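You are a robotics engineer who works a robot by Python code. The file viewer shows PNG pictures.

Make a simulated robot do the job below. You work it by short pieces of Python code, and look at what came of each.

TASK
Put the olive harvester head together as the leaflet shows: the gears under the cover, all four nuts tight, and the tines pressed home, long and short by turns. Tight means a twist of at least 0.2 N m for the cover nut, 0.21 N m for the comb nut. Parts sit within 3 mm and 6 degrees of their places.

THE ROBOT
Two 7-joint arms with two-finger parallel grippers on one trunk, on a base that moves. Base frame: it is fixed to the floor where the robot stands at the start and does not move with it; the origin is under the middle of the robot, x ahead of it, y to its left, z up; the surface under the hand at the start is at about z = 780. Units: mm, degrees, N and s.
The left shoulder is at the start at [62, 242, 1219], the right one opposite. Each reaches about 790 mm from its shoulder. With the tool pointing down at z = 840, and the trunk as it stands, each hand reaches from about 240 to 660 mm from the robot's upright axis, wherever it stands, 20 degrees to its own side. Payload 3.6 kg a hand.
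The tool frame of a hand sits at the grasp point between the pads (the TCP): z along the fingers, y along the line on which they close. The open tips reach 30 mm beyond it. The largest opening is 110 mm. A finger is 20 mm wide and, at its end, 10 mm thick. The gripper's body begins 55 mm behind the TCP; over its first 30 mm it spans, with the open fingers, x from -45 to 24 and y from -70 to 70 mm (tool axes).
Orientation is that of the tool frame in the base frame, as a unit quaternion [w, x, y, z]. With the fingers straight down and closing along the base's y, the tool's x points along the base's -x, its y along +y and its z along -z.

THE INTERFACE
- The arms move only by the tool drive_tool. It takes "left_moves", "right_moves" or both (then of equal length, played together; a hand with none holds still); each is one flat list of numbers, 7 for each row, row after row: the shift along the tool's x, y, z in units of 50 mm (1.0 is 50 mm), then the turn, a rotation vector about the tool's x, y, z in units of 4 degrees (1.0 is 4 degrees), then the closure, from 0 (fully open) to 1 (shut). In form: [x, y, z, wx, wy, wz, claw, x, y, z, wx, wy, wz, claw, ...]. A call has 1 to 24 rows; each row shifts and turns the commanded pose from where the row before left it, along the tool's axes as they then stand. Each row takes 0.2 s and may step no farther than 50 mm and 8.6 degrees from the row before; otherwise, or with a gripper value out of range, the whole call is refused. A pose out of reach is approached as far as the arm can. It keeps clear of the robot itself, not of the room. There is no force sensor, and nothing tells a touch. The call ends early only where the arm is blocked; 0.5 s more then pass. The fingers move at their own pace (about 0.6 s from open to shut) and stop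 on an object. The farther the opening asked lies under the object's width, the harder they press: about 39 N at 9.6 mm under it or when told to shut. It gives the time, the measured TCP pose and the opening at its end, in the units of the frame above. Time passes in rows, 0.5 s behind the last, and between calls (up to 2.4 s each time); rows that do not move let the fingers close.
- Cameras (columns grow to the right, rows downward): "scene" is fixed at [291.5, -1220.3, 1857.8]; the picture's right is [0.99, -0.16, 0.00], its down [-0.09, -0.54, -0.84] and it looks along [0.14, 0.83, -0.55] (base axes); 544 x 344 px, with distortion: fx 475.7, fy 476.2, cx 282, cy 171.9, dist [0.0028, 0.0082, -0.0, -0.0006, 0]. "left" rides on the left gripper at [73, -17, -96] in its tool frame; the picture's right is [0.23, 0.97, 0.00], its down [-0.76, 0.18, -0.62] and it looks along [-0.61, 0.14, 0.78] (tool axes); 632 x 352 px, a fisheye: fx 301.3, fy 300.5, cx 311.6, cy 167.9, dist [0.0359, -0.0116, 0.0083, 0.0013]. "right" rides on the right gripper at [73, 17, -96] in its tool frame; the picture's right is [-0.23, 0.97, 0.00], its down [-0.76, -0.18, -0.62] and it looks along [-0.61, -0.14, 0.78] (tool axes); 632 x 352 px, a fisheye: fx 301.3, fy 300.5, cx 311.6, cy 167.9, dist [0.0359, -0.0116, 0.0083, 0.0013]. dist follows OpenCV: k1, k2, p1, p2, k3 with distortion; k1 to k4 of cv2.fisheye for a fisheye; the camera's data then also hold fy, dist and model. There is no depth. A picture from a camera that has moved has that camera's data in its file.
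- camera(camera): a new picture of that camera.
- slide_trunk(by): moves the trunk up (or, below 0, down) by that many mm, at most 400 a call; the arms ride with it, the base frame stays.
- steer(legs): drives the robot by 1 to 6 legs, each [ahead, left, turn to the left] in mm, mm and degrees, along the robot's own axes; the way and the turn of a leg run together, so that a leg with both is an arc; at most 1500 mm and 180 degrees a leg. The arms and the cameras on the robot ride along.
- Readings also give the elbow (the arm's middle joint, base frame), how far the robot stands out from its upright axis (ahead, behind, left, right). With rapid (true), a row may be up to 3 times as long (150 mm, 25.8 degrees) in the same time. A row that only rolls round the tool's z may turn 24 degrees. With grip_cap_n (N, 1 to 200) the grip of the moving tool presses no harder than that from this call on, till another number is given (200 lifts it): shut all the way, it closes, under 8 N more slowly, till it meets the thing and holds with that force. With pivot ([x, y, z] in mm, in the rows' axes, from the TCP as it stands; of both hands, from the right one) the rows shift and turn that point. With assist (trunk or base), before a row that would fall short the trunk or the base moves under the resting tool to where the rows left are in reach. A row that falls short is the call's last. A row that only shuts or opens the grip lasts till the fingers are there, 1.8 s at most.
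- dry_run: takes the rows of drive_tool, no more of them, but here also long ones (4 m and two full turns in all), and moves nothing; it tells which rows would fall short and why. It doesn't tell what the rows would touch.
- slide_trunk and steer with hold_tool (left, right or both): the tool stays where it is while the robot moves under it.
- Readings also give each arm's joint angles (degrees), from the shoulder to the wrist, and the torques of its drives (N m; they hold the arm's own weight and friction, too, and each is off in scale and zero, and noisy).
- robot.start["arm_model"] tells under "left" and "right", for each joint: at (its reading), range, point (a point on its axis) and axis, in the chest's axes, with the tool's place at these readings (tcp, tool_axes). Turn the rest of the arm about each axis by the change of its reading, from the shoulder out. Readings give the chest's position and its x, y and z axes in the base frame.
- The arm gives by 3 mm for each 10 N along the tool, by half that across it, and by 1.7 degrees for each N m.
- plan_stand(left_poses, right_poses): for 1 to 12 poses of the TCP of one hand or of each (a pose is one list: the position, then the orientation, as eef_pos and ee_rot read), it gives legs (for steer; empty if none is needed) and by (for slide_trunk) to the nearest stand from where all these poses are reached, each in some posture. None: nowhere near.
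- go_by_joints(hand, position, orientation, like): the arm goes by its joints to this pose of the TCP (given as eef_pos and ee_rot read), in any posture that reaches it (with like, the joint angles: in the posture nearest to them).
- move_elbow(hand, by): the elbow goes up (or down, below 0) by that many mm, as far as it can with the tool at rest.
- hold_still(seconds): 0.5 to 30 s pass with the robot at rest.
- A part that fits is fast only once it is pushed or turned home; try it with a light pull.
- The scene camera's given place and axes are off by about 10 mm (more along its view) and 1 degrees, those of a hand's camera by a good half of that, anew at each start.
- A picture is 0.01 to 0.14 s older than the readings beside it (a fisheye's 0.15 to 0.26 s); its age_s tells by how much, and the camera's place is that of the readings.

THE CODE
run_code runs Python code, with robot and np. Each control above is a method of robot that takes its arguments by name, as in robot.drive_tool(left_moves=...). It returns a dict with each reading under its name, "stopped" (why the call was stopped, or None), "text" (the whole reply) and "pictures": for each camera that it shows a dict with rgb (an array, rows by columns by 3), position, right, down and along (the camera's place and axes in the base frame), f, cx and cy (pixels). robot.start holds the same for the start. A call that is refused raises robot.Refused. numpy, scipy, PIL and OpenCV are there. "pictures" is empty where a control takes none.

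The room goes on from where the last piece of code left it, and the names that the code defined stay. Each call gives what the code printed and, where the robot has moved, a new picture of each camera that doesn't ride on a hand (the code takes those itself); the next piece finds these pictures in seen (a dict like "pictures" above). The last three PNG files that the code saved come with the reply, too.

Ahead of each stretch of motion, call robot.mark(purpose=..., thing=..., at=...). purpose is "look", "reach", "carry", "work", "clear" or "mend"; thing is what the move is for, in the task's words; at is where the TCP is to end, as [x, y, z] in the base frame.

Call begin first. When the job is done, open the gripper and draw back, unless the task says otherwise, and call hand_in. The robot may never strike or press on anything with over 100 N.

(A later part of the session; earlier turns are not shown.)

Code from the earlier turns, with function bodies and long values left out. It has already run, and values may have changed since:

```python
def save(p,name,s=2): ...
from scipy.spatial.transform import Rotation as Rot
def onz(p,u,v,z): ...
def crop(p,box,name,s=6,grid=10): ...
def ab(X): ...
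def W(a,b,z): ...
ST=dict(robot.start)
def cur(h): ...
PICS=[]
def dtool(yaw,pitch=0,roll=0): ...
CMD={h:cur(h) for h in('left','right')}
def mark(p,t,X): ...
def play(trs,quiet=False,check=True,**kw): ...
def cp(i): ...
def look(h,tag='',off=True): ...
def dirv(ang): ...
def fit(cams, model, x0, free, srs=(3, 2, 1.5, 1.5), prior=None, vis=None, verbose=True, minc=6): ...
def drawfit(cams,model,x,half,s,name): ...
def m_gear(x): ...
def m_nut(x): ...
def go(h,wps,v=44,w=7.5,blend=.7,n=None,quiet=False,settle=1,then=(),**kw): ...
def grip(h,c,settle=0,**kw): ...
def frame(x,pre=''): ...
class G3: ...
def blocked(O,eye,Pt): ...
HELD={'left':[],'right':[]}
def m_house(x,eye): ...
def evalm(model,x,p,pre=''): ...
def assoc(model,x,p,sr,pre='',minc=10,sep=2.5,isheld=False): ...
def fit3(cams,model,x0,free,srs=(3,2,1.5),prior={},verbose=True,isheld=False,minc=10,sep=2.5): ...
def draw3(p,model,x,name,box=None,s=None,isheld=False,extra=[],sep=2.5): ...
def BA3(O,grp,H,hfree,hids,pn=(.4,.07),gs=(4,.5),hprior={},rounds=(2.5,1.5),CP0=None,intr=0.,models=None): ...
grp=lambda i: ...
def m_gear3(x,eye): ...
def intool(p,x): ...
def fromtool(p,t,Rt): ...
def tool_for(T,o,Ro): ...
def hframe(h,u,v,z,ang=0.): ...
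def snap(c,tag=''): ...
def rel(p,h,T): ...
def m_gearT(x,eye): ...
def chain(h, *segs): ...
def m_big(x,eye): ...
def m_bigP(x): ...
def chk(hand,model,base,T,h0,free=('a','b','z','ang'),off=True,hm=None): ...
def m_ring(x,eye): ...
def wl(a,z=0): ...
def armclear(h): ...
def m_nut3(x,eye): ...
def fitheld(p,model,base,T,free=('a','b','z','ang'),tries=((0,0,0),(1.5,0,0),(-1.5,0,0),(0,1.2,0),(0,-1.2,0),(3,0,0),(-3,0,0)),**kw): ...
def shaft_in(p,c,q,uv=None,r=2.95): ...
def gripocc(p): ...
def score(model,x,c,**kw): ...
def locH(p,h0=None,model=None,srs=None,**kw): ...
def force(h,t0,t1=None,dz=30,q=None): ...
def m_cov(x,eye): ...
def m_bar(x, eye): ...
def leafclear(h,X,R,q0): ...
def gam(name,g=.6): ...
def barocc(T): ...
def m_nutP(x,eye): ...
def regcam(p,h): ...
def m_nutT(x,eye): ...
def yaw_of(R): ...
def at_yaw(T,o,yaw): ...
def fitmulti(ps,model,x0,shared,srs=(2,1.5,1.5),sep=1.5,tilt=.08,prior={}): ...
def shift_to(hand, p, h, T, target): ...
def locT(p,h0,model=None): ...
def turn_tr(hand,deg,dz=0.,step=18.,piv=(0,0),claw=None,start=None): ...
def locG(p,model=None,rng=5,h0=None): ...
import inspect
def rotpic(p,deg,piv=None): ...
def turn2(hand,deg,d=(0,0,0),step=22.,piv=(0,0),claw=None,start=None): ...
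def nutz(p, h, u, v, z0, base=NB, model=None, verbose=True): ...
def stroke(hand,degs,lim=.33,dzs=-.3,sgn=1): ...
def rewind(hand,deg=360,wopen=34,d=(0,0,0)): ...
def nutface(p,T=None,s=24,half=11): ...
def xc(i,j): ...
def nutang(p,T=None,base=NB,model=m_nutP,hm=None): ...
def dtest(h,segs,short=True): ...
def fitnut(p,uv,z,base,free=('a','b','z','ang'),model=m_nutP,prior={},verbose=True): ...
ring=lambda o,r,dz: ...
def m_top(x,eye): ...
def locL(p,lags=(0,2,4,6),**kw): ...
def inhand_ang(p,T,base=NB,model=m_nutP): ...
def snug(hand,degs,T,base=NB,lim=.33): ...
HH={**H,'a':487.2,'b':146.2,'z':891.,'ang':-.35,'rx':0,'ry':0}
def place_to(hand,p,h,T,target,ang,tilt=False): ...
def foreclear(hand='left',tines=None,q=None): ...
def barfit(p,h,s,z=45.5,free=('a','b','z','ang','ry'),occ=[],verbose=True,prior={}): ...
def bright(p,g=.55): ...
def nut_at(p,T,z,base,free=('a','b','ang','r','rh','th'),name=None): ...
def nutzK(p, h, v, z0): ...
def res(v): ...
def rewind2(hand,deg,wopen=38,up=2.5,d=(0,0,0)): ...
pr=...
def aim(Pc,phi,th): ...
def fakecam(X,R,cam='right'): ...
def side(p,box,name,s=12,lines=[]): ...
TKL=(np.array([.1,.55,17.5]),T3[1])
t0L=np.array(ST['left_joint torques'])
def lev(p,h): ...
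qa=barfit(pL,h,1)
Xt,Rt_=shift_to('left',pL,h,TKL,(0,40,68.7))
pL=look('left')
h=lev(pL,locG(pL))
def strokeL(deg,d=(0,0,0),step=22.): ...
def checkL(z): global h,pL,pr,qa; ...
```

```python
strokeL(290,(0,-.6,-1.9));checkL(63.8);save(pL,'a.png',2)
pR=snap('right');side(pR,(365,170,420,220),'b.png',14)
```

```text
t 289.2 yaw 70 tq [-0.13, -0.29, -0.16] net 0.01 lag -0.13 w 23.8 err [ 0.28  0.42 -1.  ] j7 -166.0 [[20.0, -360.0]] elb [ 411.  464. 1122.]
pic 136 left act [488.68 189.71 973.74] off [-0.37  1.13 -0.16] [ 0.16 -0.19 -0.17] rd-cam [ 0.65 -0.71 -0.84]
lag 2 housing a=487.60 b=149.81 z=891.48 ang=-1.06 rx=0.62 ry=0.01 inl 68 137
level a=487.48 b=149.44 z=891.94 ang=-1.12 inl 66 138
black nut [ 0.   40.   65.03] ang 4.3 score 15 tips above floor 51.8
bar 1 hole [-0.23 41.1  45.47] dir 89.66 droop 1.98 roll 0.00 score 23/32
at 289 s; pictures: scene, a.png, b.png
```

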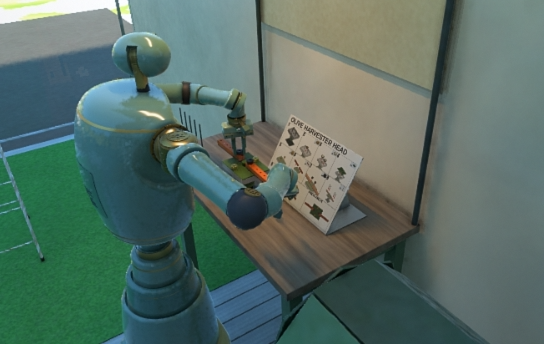

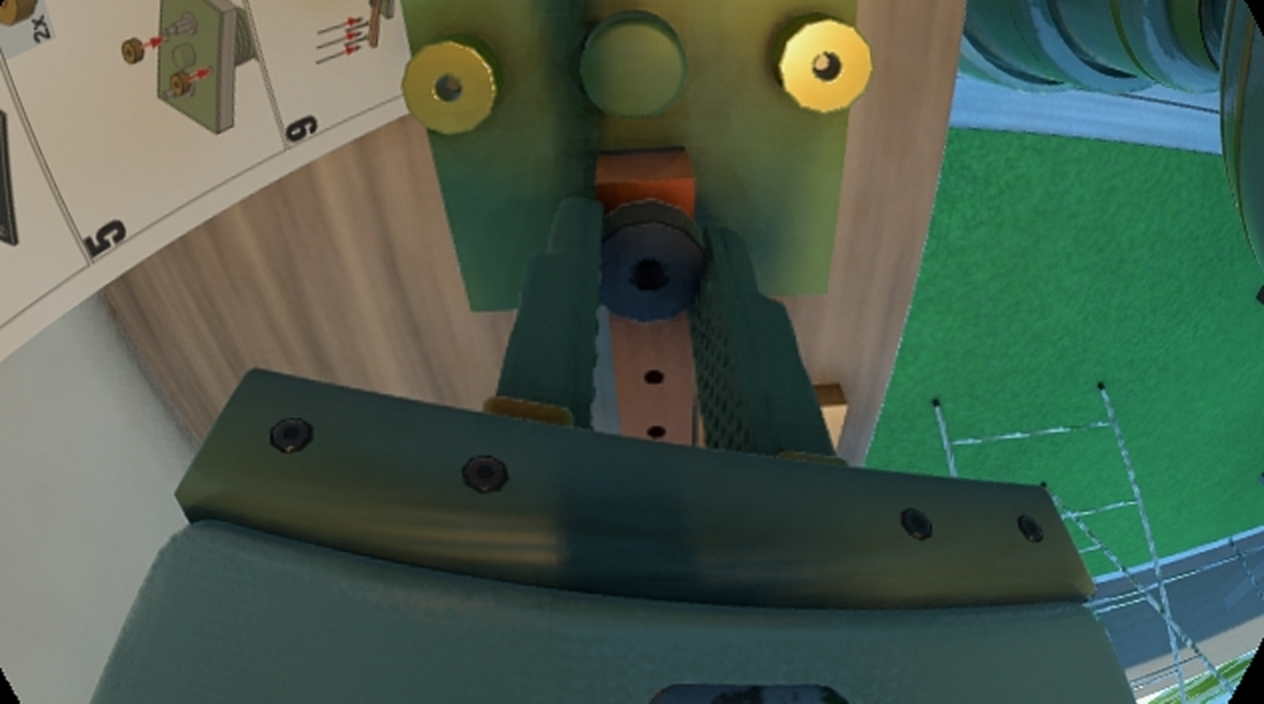

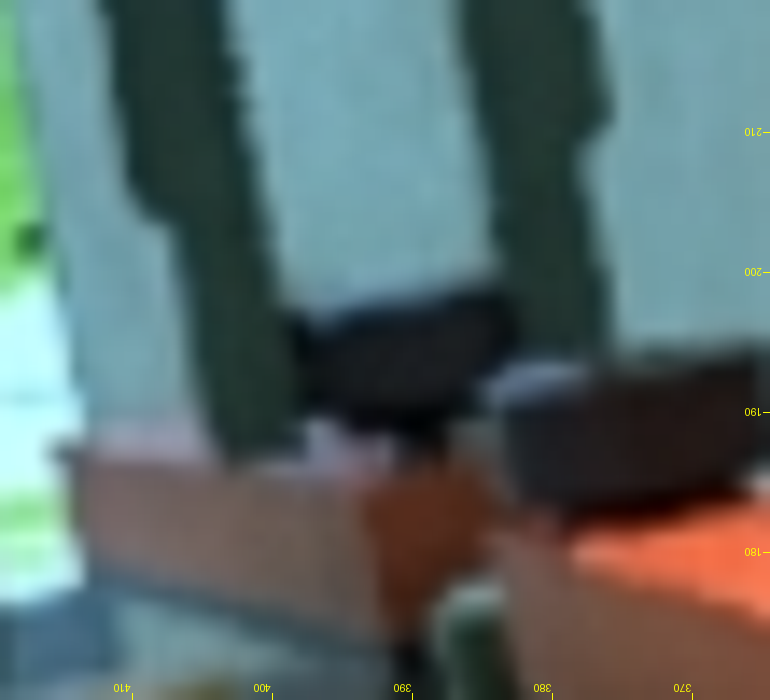

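```python
mark('work','comb nut',CMD['left'][0]+[0,0,1])
HELD['left']=[('c',np.array([0.,.6]),15.2,20.,33.)]
for k in range(2):
    rewind2('left',360,up=3.,d=(0,0,2.6 if k==0 else 1.6))
    net=strokeL(360,(0,0,-1.6));checkL(63.3-1.25*k)
    if net>.2:break
save(pL,'a.png',2);pR=snap('right');side(pR,(365,170,420,220),'b.png',14)
```

```text
regripped t 293.4 w 23.8 tq7 -0.25 err [ 0.61 -0.06 -2.5 ]
t 297.4 yaw 70 tq [-0.5, -0.2, -0.22] net 0.07 lag -0.13 w 23.8 err [ 0.22  0.78 -1.3 ] j7 -166.3 [[20.0, -360.0]] elb [ 412.  462. 1123.]
pic 138 left act [488.79 187.39 973.43] off [-0.27 -1.18 -1.47] [ 0.18 -0.01 -0.2 ] rd-cam [0.49 1.96 0.17]
lag 2 housing a=487.57 b=147.65 z=891.20 ang=-1.39 rx=0.36 ry=-0.01 inl 65 138
level a=487.28 b=147.70 z=891.97 ang=-1.89 inl 68 137
black nut [-0.   40.   63.01] ang 29.7 score 18 tips above floor 51.5
bar 1 hole [-0.35 40.7  45.35] dir 90.17 droop 1.94 roll 0.00 score 22/32
regripped t 301.6 w 23.9 tq7 -0.23 err [ 0.14 -0.62 -0.5 ]
t 305.6 yaw 70 tq [-0.02, -0.46, -0.2] net 0.05 lag -0.20 w 23.9 err [ 0.34 -1.15 -1.5 ] j7 -167.0 [[20.0, -360.0]] elb [ 414.  465. 1128.]
pic 139 left act [486.72 189.58 973.59] off [-2.33  1.   -1.31] [ 0.01  0.16 -0.24] rd-cam [ 2.67 -2.15 -0.19]
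lag 4 housing a=486.22 b=149.56 z=891.48 ang=-0.34 rx=-0.20 ry=-0.01 inl 71 136
level a=486.22 b=149.69 z=891.38 ang=-0.33 inl 70 136
black nut [-0.2  40.   61.82] ang 6.4 score 23 tips above floor 52.2
bar 1 hole [-0.32 40.94 44.73] dir 90.18 droop 1.65 roll 0.00 score 25/32
at 306 s; pictures: scene, a.png, b.png
```

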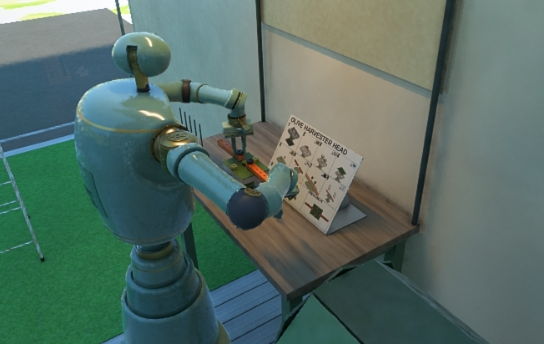

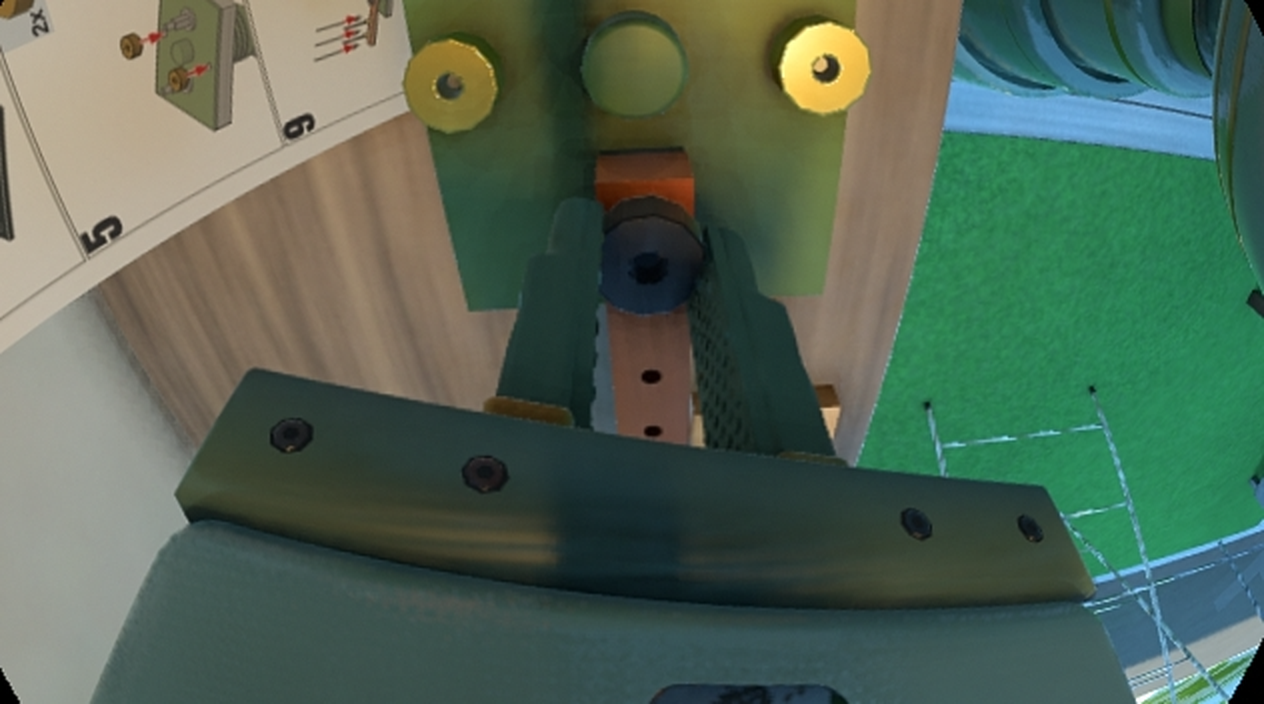

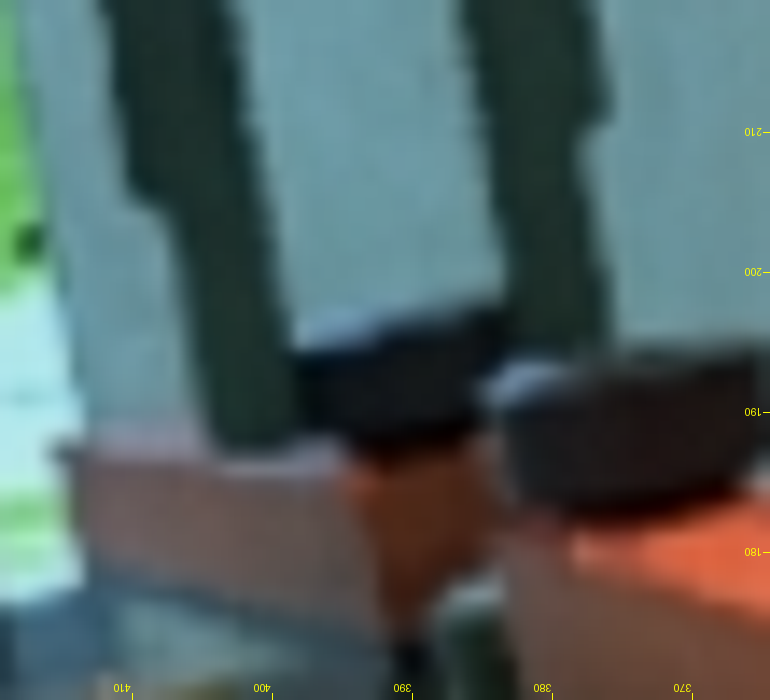

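```python
rewind2('left',360,up=3.,d=(0,0,1.4))
net=strokeL(290,(0,0,-1.3));checkL(60.8)
if net<.3:
    net=strokeL(80,(0,0,-.3));checkL(60.5)
save(pL,'a.png',2)
```

```text
regripped t 309.8 w 23.9 tq7 -0.22 err [-1.05  0.15 -0.8 ]
t 313.0 yaw 140 tq [-0.84, -0.89, -0.22] net 0.07 lag -0.48 w 23.9 err [-1.72 -0.17 -0.7 ] j7 -101.6 [[90.0, -310.0]] elb [ 423.  471. 1161.]
pic 141 left act [487.77 188.96 974.97] off [-1.19  0.05 -0.03] [ 0.03  0.22 -0.54] rd-cam [-0.53 -0.22 -0.67]
lag 4 housing a=487.05 b=148.87 z=893.09 ang=-1.11 rx=0.02 ry=0.39 inl 75 150
level a=487.23 b=148.80 z=893.13 ang=-1.05 inl 71 150
black nut [ 0.01 39.43 61.61] ang 13.1 score 18 tips above floor 51.8
bar 1 hole [-1.36 40.4  44.4 ] dir 90.28 droop 0.86 roll 0.00 score 57/90
t 314.4 yaw 60 tq [0.1, -0.48, -0.16] net 0.01 lag -0.50 w 23.9 err [ 0.18  0.19 -1.4 ] j7 -172.4 [[10.0, -360.0]] elb [ 408.  457. 1100.]
pic 142 left act [487.82 189.16 973.06] off [-1.21  0.63 -1.64] [ 0.04 -0.02 -0.28] rd-cam [ 1.39 -0.44  0.24]
lag 0 housing a=487.28 b=149.51 z=891.06 ang=-0.50 rx=-0.02 ry=-0.17 inl 73 132
level a=487.28 b=149.54 z=891.03 ang=-0.48 inl 71 132
black nut [ 0.   40.   60.63] ang 20.8 score 19 tips above floor 52.0
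bar 1 hole [ 0.08 40.49 44.27] dir 89.93 droop -0.04 roll 0.00 score 15/27
at 314 s; pictures: scene, a.png
```

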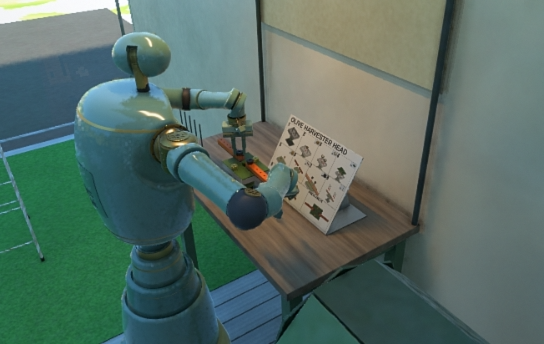

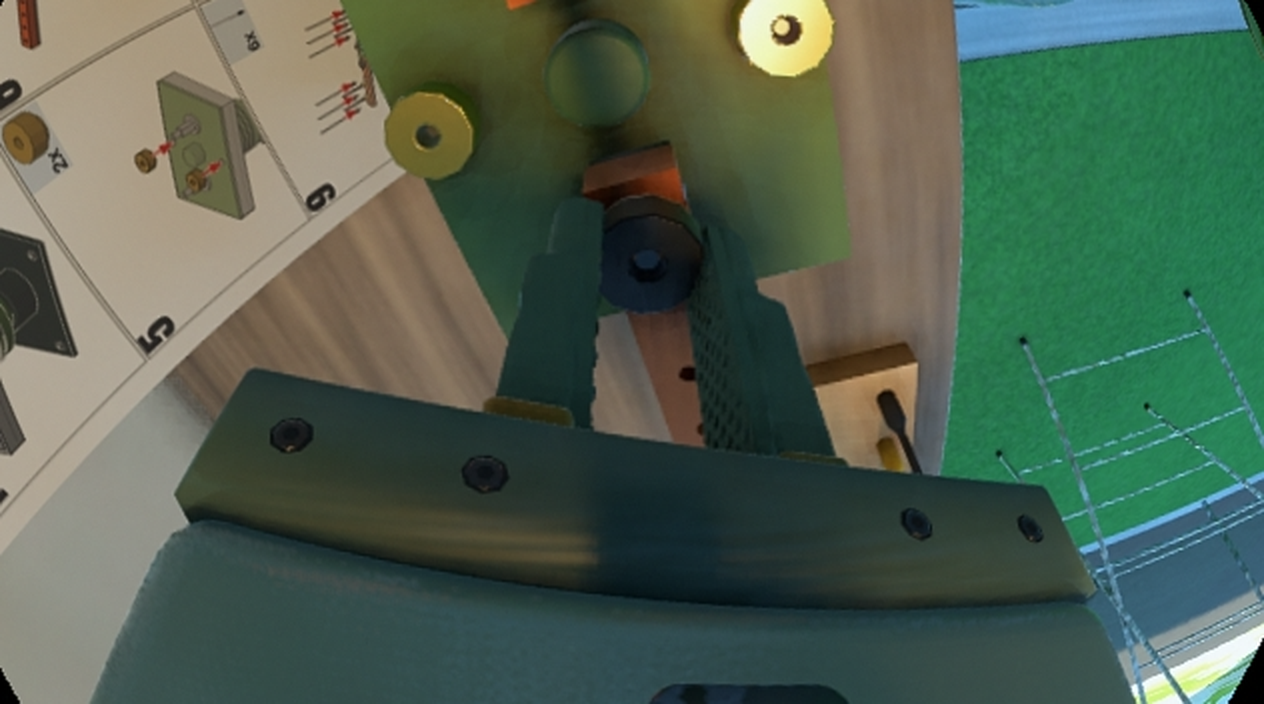

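```python
rewind2('left',330,up=3.,d=(0,0,.9))
for dg in(75,45,35,30):
    net=strokeL(dg,(0,0,-.1));checkL(60.3)
    if net>.42 or abs(qa['ang']-h['ang']-90)>2.5:break
save(pL,'a.png',2)
```

```text
regripped t 318.2 w 25.5 tq7 -0.23 err [-0.38 -0.32 -1.  ]
t 319.7 yaw -45 tq [0.25, -0.87, -0.44] net 0.29 lag -0.12 w 25.5 err [-0.37 -0.65 -1.  ] j7 66.4 [[270.0, -130.0]] elb [ 427.  469. 1231.]
pic 143 left act [489.42 186.86 974.92] off [ 0.75 -1.72 -0.58] [-0.24 -0.32 -0.09] rd-cam [-1.12  1.07 -0.42]
lag 0 housing a=489.59 b=146.17 z=891.93 ang=-1.18 rx=0.00 ry=-0.16 inl 62 142
level a=489.54 b=146.19 z=891.93 ang=-1.22 inl 63 141
black nut [-0.01 40.4  60.49] ang 22.1 score 15 tips above floor 53.0
bar 1 hole [ 0.05 40.21 44.82] dir 89.76 droop -0.08 roll 0.00 score 73/114
t 320.6 yaw -90 tq [-0.36, -0.48, -0.52] net 0.37 lag 0.41 w 23.9 err [-0.81  0.15 -0.7 ] j7 23.6 [[220.0, -180.0]] elb [ 427.  469. 1212.]
pic 144 left act [488.46 188.77 975.26] off [-0.12 -0.01 -0.13] [0.01 0.1  0.21] rd-cam [-0.69  0.16 -0.56]
lag 0 housing a=487.65 b=146.29 z=892.11 ang=-1.82 rx=0.05 ry=-0.04 inl 62 99
level a=487.64 b=146.23 z=892.12 ang=-1.86 inl 61 99
black nut [-0.   40.   59.81] ang 1.0 score 16 tips above floor 53.1
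bar 1 hole [-0.26 40.19 45.33] dir 89.91 droop -0.24 roll 0.00 score 19/38
t 321.7 yaw -125 tq [0.21, -0.63, -0.68] net 0.53 lag 0.52 w 24.0 err [ 0.44 -0.29 -0.4 ] j7 -8.7 [[190.0, -210.0]] elb [ 427.  470. 1191.]
pic 145 left act [487.84 188.47 974.97] off [-0.79 -0.49 -0.33] [0.18 0.18 0.41] rd-cam [ 1.24  0.21 -0.07]
lag 0 housing a=486.95 b=146.73 z=892.91 ang=-0.27 rx=0.16 ry=-0.02 inl 57 109
level a=486.93 b=146.65 z=892.97 ang=-0.27 inl 54 109
black nut [-0.01 40.   60.03] ang 29.2 score 17 tips above floor 52.0
bar 1 hole [-0.89 39.37 44.13] dir 89.10 droop 1.30 roll 0.00 score 23/38
at 322 s; pictures: scene, a.png
```

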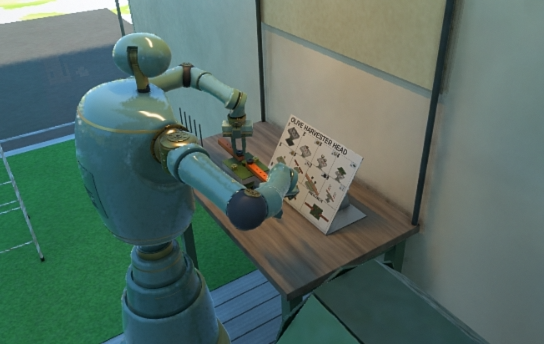

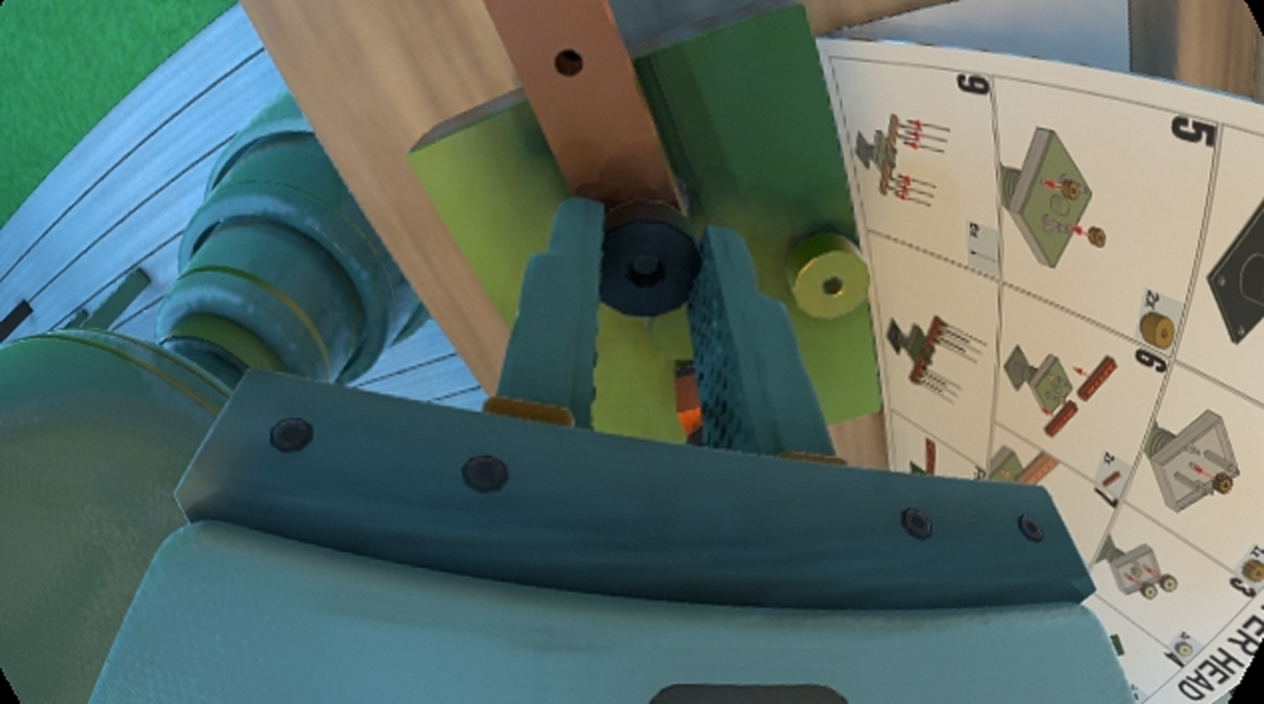

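```python
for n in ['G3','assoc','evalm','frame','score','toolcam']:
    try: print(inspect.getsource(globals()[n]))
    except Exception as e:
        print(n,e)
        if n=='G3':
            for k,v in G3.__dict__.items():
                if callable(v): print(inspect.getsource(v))
crop(PICS[103],(455,85,632,255),'a.png',7,10)
crop(PICS[102],(470,55,632,240),'b.png',6,10)
crop(PICS[110] if PICS[110]['cam']=='left' else PICS[105],(275,0,495,215),'c.png',6,10)
```

```text
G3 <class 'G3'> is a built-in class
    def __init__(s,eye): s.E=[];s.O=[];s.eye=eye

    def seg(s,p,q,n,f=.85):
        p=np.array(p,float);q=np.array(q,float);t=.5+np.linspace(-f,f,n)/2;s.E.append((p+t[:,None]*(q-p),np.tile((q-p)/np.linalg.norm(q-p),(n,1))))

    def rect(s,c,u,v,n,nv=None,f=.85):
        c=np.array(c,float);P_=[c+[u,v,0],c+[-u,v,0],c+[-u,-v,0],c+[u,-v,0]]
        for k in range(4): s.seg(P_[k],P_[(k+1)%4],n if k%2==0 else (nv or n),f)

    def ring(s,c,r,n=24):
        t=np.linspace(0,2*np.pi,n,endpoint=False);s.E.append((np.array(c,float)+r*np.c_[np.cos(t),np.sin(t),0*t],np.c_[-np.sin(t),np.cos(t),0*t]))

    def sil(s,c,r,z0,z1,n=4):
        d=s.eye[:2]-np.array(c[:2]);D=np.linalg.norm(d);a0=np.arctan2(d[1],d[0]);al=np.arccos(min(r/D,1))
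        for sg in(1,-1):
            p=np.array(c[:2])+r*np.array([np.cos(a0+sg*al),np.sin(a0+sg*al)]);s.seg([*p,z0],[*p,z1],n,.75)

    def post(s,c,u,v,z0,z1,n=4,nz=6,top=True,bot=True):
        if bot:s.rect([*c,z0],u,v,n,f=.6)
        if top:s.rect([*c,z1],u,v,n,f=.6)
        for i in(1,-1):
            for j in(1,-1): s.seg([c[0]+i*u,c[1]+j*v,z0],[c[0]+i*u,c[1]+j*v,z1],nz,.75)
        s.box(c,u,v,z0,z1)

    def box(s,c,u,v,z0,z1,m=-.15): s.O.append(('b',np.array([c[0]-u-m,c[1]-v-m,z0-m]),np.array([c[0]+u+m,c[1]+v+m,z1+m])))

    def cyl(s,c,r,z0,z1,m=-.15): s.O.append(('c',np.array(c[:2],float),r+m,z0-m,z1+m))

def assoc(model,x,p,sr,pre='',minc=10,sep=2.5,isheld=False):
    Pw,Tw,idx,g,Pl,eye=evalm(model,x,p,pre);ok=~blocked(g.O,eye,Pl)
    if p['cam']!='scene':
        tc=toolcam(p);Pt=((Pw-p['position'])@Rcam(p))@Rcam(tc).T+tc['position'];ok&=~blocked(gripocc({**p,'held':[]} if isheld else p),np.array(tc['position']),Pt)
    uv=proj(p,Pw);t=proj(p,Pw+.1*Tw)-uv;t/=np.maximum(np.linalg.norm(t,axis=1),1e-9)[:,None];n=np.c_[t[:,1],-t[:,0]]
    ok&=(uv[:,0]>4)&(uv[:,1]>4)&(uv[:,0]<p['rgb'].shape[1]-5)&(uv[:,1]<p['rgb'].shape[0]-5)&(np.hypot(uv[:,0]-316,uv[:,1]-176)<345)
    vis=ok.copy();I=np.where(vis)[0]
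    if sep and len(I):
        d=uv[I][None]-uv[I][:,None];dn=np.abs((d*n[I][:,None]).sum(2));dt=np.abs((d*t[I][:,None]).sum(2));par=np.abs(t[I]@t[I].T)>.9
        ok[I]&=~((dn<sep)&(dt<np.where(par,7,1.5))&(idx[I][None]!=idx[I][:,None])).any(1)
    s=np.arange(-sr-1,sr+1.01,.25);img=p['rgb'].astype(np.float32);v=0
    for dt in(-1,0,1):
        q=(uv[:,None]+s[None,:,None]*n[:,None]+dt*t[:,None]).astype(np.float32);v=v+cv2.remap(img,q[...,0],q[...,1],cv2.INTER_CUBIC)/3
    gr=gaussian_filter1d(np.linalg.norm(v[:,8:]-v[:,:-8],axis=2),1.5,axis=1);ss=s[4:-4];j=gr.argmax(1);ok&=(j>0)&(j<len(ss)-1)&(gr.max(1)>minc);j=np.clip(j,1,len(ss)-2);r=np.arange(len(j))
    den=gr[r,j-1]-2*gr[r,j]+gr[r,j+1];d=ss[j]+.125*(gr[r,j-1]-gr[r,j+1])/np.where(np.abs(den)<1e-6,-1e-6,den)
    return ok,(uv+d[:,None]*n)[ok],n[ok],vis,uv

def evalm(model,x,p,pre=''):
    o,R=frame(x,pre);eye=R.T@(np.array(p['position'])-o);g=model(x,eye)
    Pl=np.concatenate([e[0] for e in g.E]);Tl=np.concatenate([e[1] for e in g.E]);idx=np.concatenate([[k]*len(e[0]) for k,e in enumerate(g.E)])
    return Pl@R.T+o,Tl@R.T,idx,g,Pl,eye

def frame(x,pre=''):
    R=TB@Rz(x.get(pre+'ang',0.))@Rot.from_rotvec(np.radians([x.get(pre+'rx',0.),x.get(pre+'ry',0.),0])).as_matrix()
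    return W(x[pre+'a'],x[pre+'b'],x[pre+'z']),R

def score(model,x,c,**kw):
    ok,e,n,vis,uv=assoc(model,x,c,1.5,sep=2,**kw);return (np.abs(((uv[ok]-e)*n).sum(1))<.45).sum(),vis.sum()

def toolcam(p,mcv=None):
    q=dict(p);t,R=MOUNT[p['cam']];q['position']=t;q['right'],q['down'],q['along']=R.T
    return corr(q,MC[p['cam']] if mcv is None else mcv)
at 322 s; pictures: a.png, b.png, c.png
```

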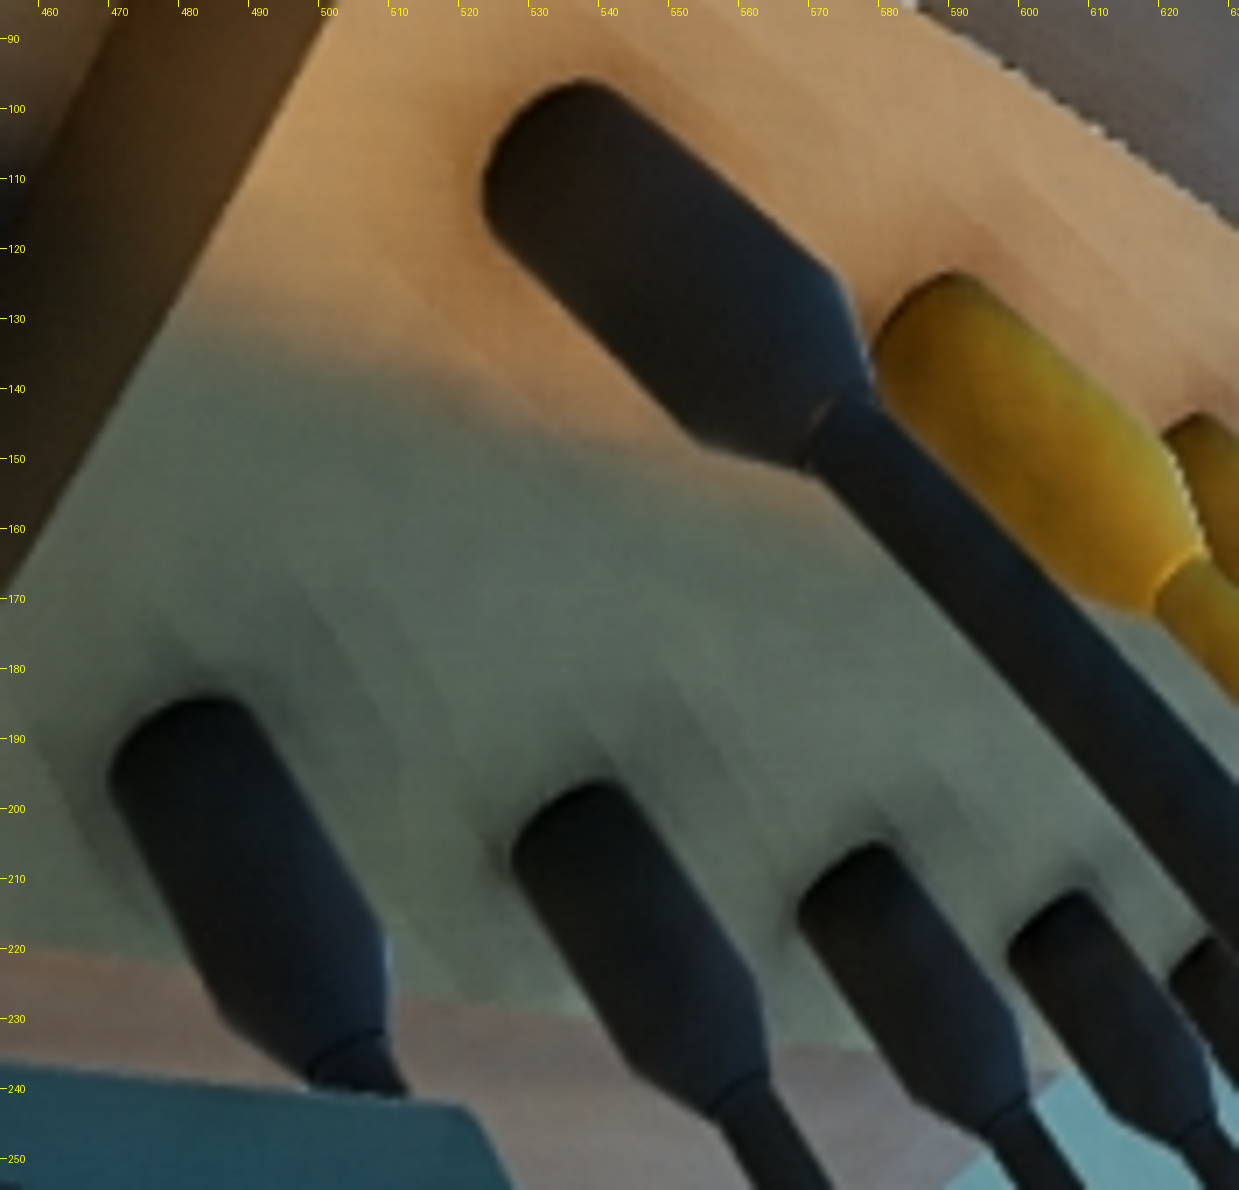

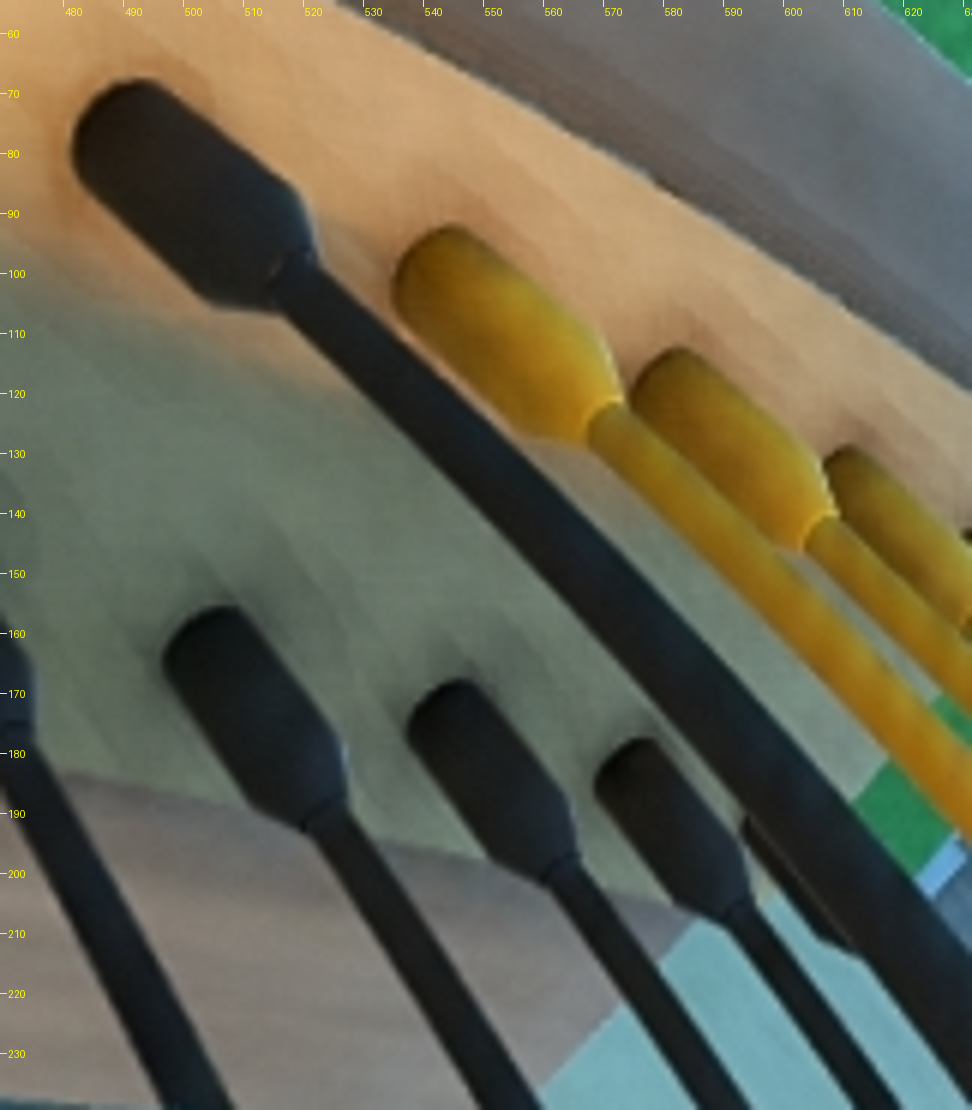

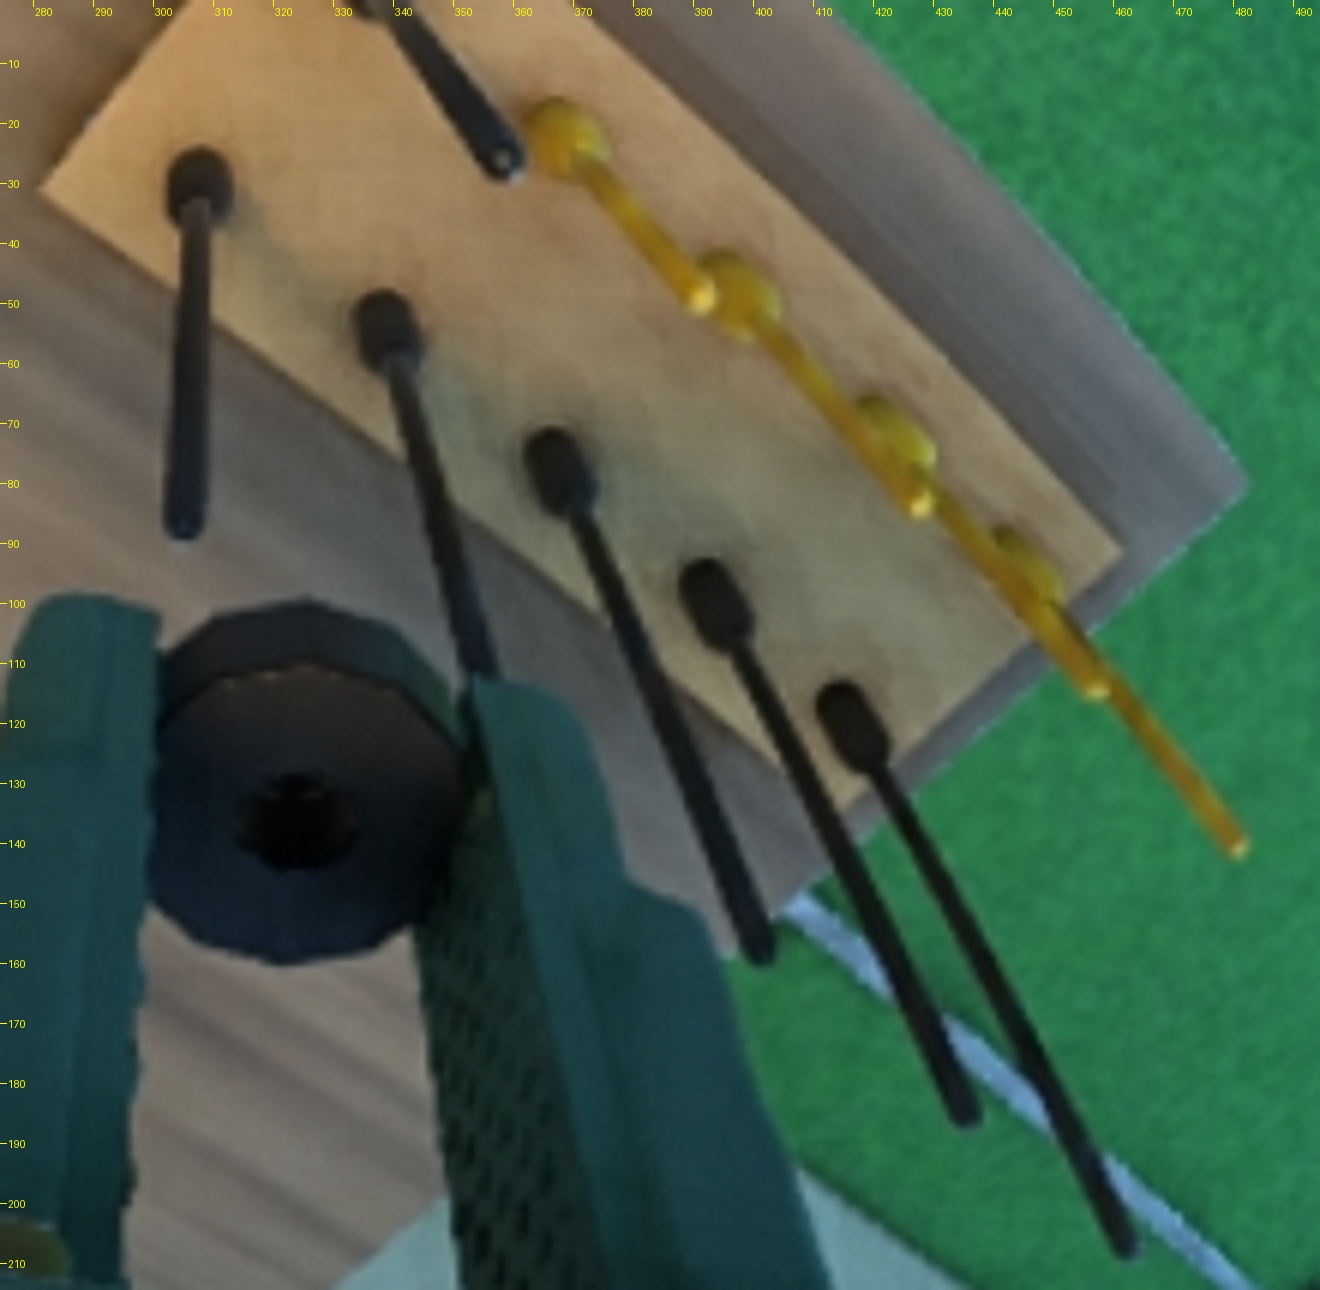

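```python
TN_=dict(rc=6.,hc=22.,hk=28.,rr=2.5,Ls=130.,Ll=190.)
def add_tine(g,x,c,L,z0=0.,n=8,top=True):
    g.ring([*c,z0],x['rc'],14);g.sil(c,x['rc'],z0,z0+x['hc'],4);g.cyl(c,x['rc'],z0,z0+x['hc'],-.25)
    g.cyl(c,(x['rc']+x['rr'])/2,z0+x['hc'],z0+(x['hc']+x['hk'])/2,-.3)
    g.sil(c,x['rr'],z0+x['hk']+4,z0+L,n);g.cyl(c,x['rr'],z0+x['hc'],z0+L-x['rr'],-.3)
    # outline of the cone and of the round end
    d=g.eye-np.array([*c,z0+x['hc']]);D=np.hypot(*d[:2]);sl=(x['rc']-x['rr'])/(x['hk']-x['hc']);cs=-d[2]*sl/D+x['rc']/D;a0=np.arctan2(d[1],d[0])
    if abs(cs)<.97:
        for sg in(1,-1):
            e=np.array([np.cos(a0+sg*np.arccos(cs)),np.sin(a0+sg*np.arccos(cs))]);g.seg([*(c+e*x['rc']),z0+x['hc']],[*(c+e*x['rr']),z0+x['hk']],2,.4)
    else:
        for sg in(1,-1): g.seg([*c,z0+5],[*c,z0+6],2,.4)
    if top:
        o=np.array([*c,z0+L-x['rr']]);v=g.eye-o;v/=np.linalg.norm(v);u=np.array([0,0,1.])-v*v[2];u/=np.linalg.norm(u);w=np.cross(v,u);t=np.radians([-50,-25,0,25,50])
        g.E.append((o+x['rr']*(np.cos(t)[:,None]*u+np.sin(t)[:,None]*w),-np.sin(t)[:,None]*u+np.cos(t)[:,None]*w))
def m_rack(x,eye):
    g=G3(eye)
    for i,k in x['have']: add_tine(g,x,np.array([i*x['da'],k*x['db']]),x['Ls'] if(i==0 and k>0) else x['Ll'])
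    g.rect([(x['u0']+x['u1'])/2,(x['v0']+x['v1'])/2,0],(x['u1']-x['u0'])/2,(x['v1']-x['v0'])/2,10,24,.9)
    g.box(((x['u0']+x['u1'])/2,(x['v0']+x['v1'])/2),(x['u1']-x['u0'])/2,(x['v1']-x['v0'])/2,-20,-.2)
    return g
c=cp(PICS[110]);print(c['cam'])
for nm,uv in dict(b0=(307.5,29),b4=(414,117),f1=(367,21.5),cornerL=(280.5,31),cornerFar=(461.5,91)).items():print(nm,ab(onz(c,*uv,797.)))
c=cp(PICS[103])
for nm,uv in dict(f0=(535,109),b0=(480,192),b1=(536,203),corner=(519.5,48.5),cornerB=(427,214)).items():print(nm,ab(onz(c,*uv,797.)))
```

```text
left
b0 [437.94 421.95 797.  ]
b4 [439.63 624.02 797.  ]
f1 [382.96 473.6  797.  ]
cornerL [460.52 396.34 797.  ]
cornerFar [360.48 648.21 797.  ]
f0 [383.95 426.92 797.  ]
b0 [440.18 425.44 797.  ]
b1 [440.35 477.41 797.  ]
corner [360.99 400.33 797.  ]
cornerB [462.76 400.61 797.  ]
at 322 s; pictures: none, as the robot has not moved
```

```python
RK={**TN_,'da':55.5,'db':50.5,'u0':-23.,'u1':78.5,'v0':-26.,'v1':227.,'have':[(i,k) for i in(0,1) for k in range(5)],'ang':0.,'rx':0.,'ry':0.,'z':797.}
x0=[{**RK,'a':384.2,'b':426.3},{**RK,'a':383.3,'b':426.},{**RK,'a':382.8,'b':422.3}]
ps=[PICS[103],PICS[102],PICS[110]]
x0=[fit3([cp(p)],m_rack,x,['a','b','z','ang'],srs=(5,3,2),sep=1.5) for p,x in zip(ps,x0)]
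xs=fitmulti(ps,m_rack,x0,['rc','hc','hk','rr','Ls','Ll','u0','u1','v0','v1'],srs=(3,2,1.5),prior={'hc':5,'hk':5,'Ls':5,'Ll':5})
xs=fitmulti(ps,m_rack,xs,['rc','hc','hk','rr','Ls','Ll','u0','u1','v0','v1','da'],srs=(2,1.5),prior={'hc':5,'hk':5,'Ls':5,'Ll':5})
draw3(cp(ps[0]),m_rack,xs[0],'a.png',box=(420,30,632,255),s=5);draw3(cp(ps[2]),m_rack,xs[2],'b.png',box=(275,0,495,215),s=5)
```

```text
a=383.59(0.07) b=425.58(0.14) z=798.21(0.14) ang=-0.23(0.05) n 101 mad 0.29
a=382.70(0.07) b=424.95(0.14) z=797.06(0.14) ang=-0.21(0.04) n 165 mad 0.28
a=382.47(0.08) b=423.08(0.10) z=796.86(0.22) ang=-0.24(0.03) n 268 mad 0.22
rc=6.78(0.03) hc=26.60(0.42) hk=32.58(0.28) rr=2.72(0.02) Ls=131.07(0.51) Ll=190.54(0.45) u0=-22.83(0.07) u1=78.10(0.09) v0=-25.31(0.08) v1=226.99(0.29) mad 0.10
   a=383.35 b=424.02 z=799.31 ang=-0.27 rx=-0.02 ry=-0.09
   a=382.51 b=425.13 z=797.91 ang=-0.25 rx=-0.07 ry=0.04
   a=382.64 b=422.63 z=796.83 ang=-0.24 rx=-0.09 ry=-0.15
rc=6.81(0.03) hc=23.78(0.29) hk=33.07(0.26) rr=2.72(0.02) Ls=131.52(0.50) Ll=190.99(0.44) u0=-22.87(0.06) u1=78.24(0.11) v0=-25.41(0.08) v1=227.15(0.28) da=55.66(0.06) mad 0.08
   a=383.42 b=424.30 z=799.07 ang=-0.24 rx=0.02 ry=-0.10
   a=382.61 b=425.52 z=797.43 ang=-0.22 rx=0.01 ry=0.01
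   a=382.69 b=422.83 z=796.11 ang=-0.22 rx=-0.05 ry=-0.17
at 322 s; pictures: a.png, b.png
```

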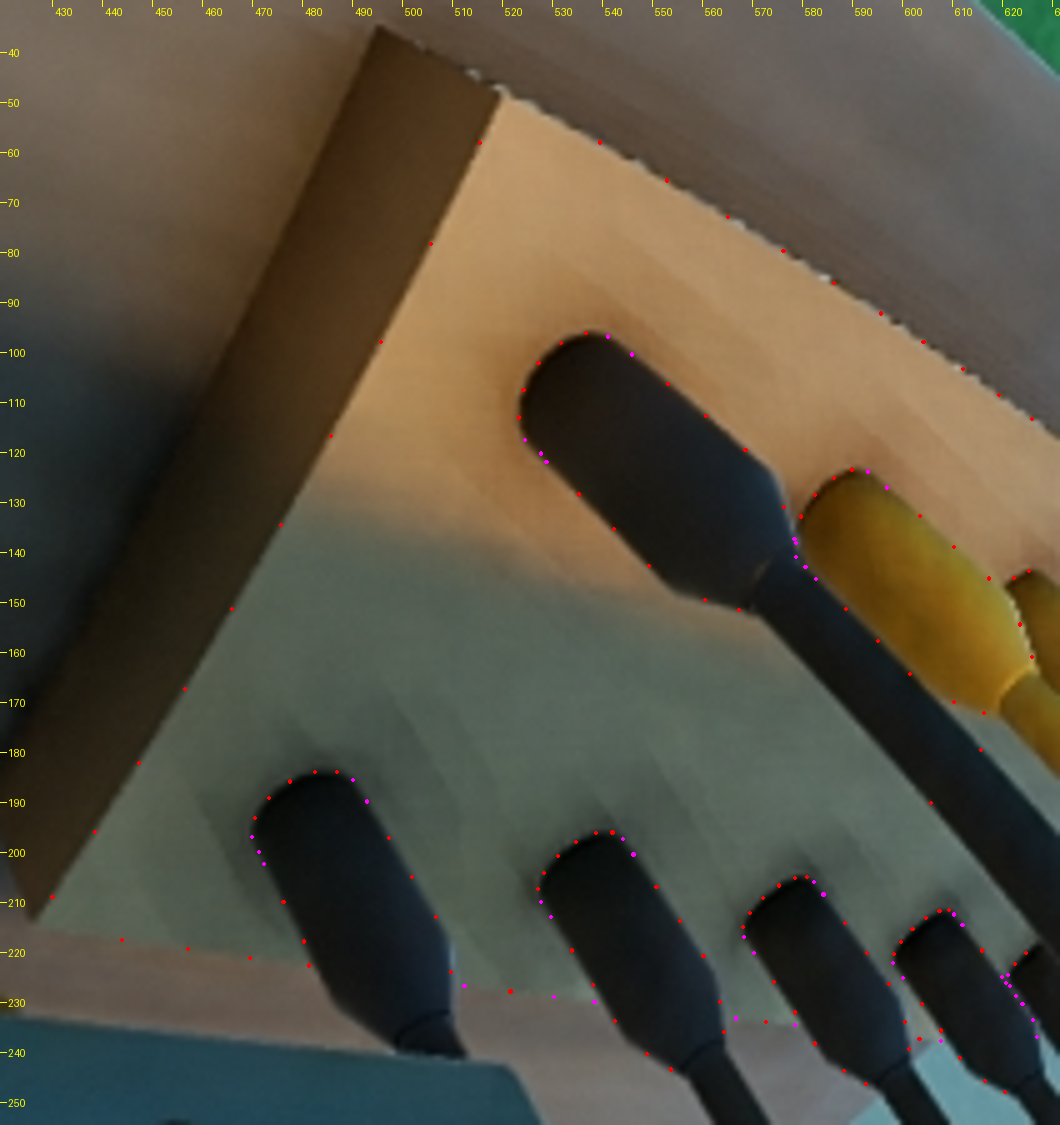

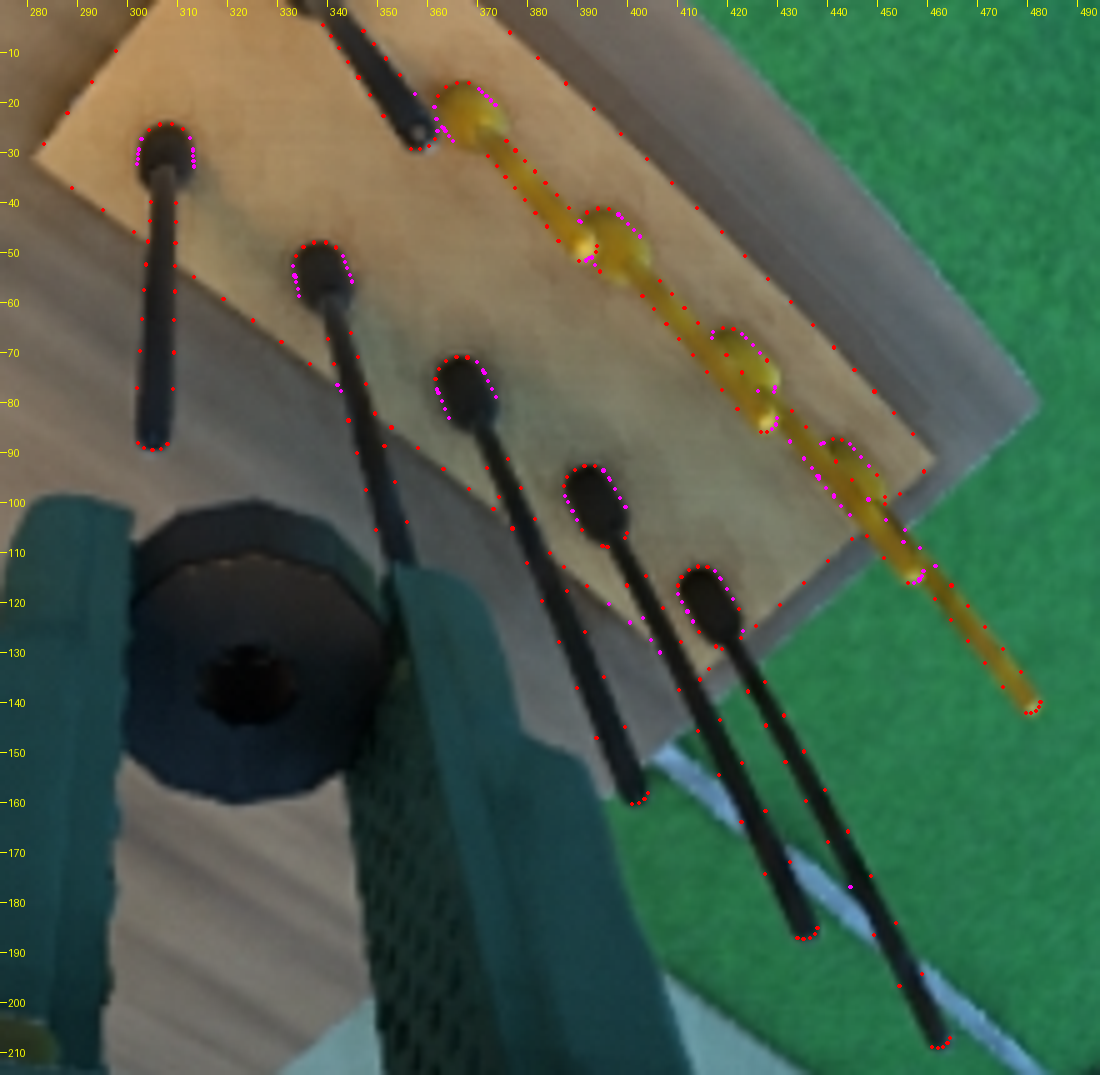

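```python
sc=50/50.5
RK={**xs[0],**{k:xs[0][k]*sc for k in('rc','hc','hk','rr','Ls','Ll','u0','u1','v0','v1','da','db')},'a':383.2,'b':424.,'z':799.5,'ang':-.23,'rx':0.,'ry':0.}
RK['da']=55.;print({k:(round(v,2) if isinstance(v,float) else v) for k,v in RK.items()})
TN_={k:RK[k] for k in TN_}
YT=-70;RT=dtool(YT);HH.update(a=487.6,b=147.5,z=891.5)
def rackpos(i,k,x=None):
    o,R=frame(x or RK);return o+R@np.array([i*RK['da'],k*RK['db'],0])
BDIR={1:89.8,-1:-90.7}
def holepos(s,j,h=None):
    o,R=hframe(h or HH,0,40*s,45.2,BDIR[s]);return o+R@np.array([50+26*j,0,0])
up=lambda z:np.array([0,0,z])
def carry_wps(P0,s,j,zt):
    Hh=holepos(s,j);hb=ab(Hh);p0=ab(P0);Xe=Hh+up(zt)
    return [(P0+up(205),RT),(W((p0[0]+435)/2,min(p0[1]-60,385),1165),RT),(W(445,hb[1]+35,1135),RT),(Xe+up(8),RT),(Xe,RT)]
X,R=CMD['left']
for (i,k),(s,j) in[((0,1),(-1,3)),((0,0),(-1,4)),((1,4),(1,4)),((0,4),(1,1))]:
    P0=rackpos(i,k)+up(141.5)
    segs=[('m',[(X+up(45),R),(P0+up(95),RT),(P0,RT)]),('m',carry_wps(P0,s,j,170)),('m',[(holepos(s,j)+up(135),RT)])]
    print((i,k),(s,j),dtest('left',segs))
```

```text
{'rc': np.float64(6.74), 'hc': np.float64(23.54), 'hk': np.float64(32.75), 'rr': np.float64(2.69), 'Ls': np.float64(130.21), 'Ll': np.float64(189.1), 'da': 55.0, 'db': 50.0, 'u0': np.float64(-22.64), 'u1': np.float64(77.47), 'v0': np.float64(-25.16), 'v1': np.float64(224.9), 'have': [(0, 0), (0, 1), (0, 2), (0, 3), (0, 4), (1, 0), (1, 1), (1, 2), (1, 3), (1, 4)], 'ang': -0.23, 'rx': 0.0, 'ry': 0.0, 'z': 799.5, 'a': 383.2, 'b': 424.0}
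(0, 1) (-1, 3) ok
(0, 0) (-1, 4) ok
(1, 4) (1, 4) ok
(0, 4) (1, 1) ok
at 322 s; pictures: scene
```

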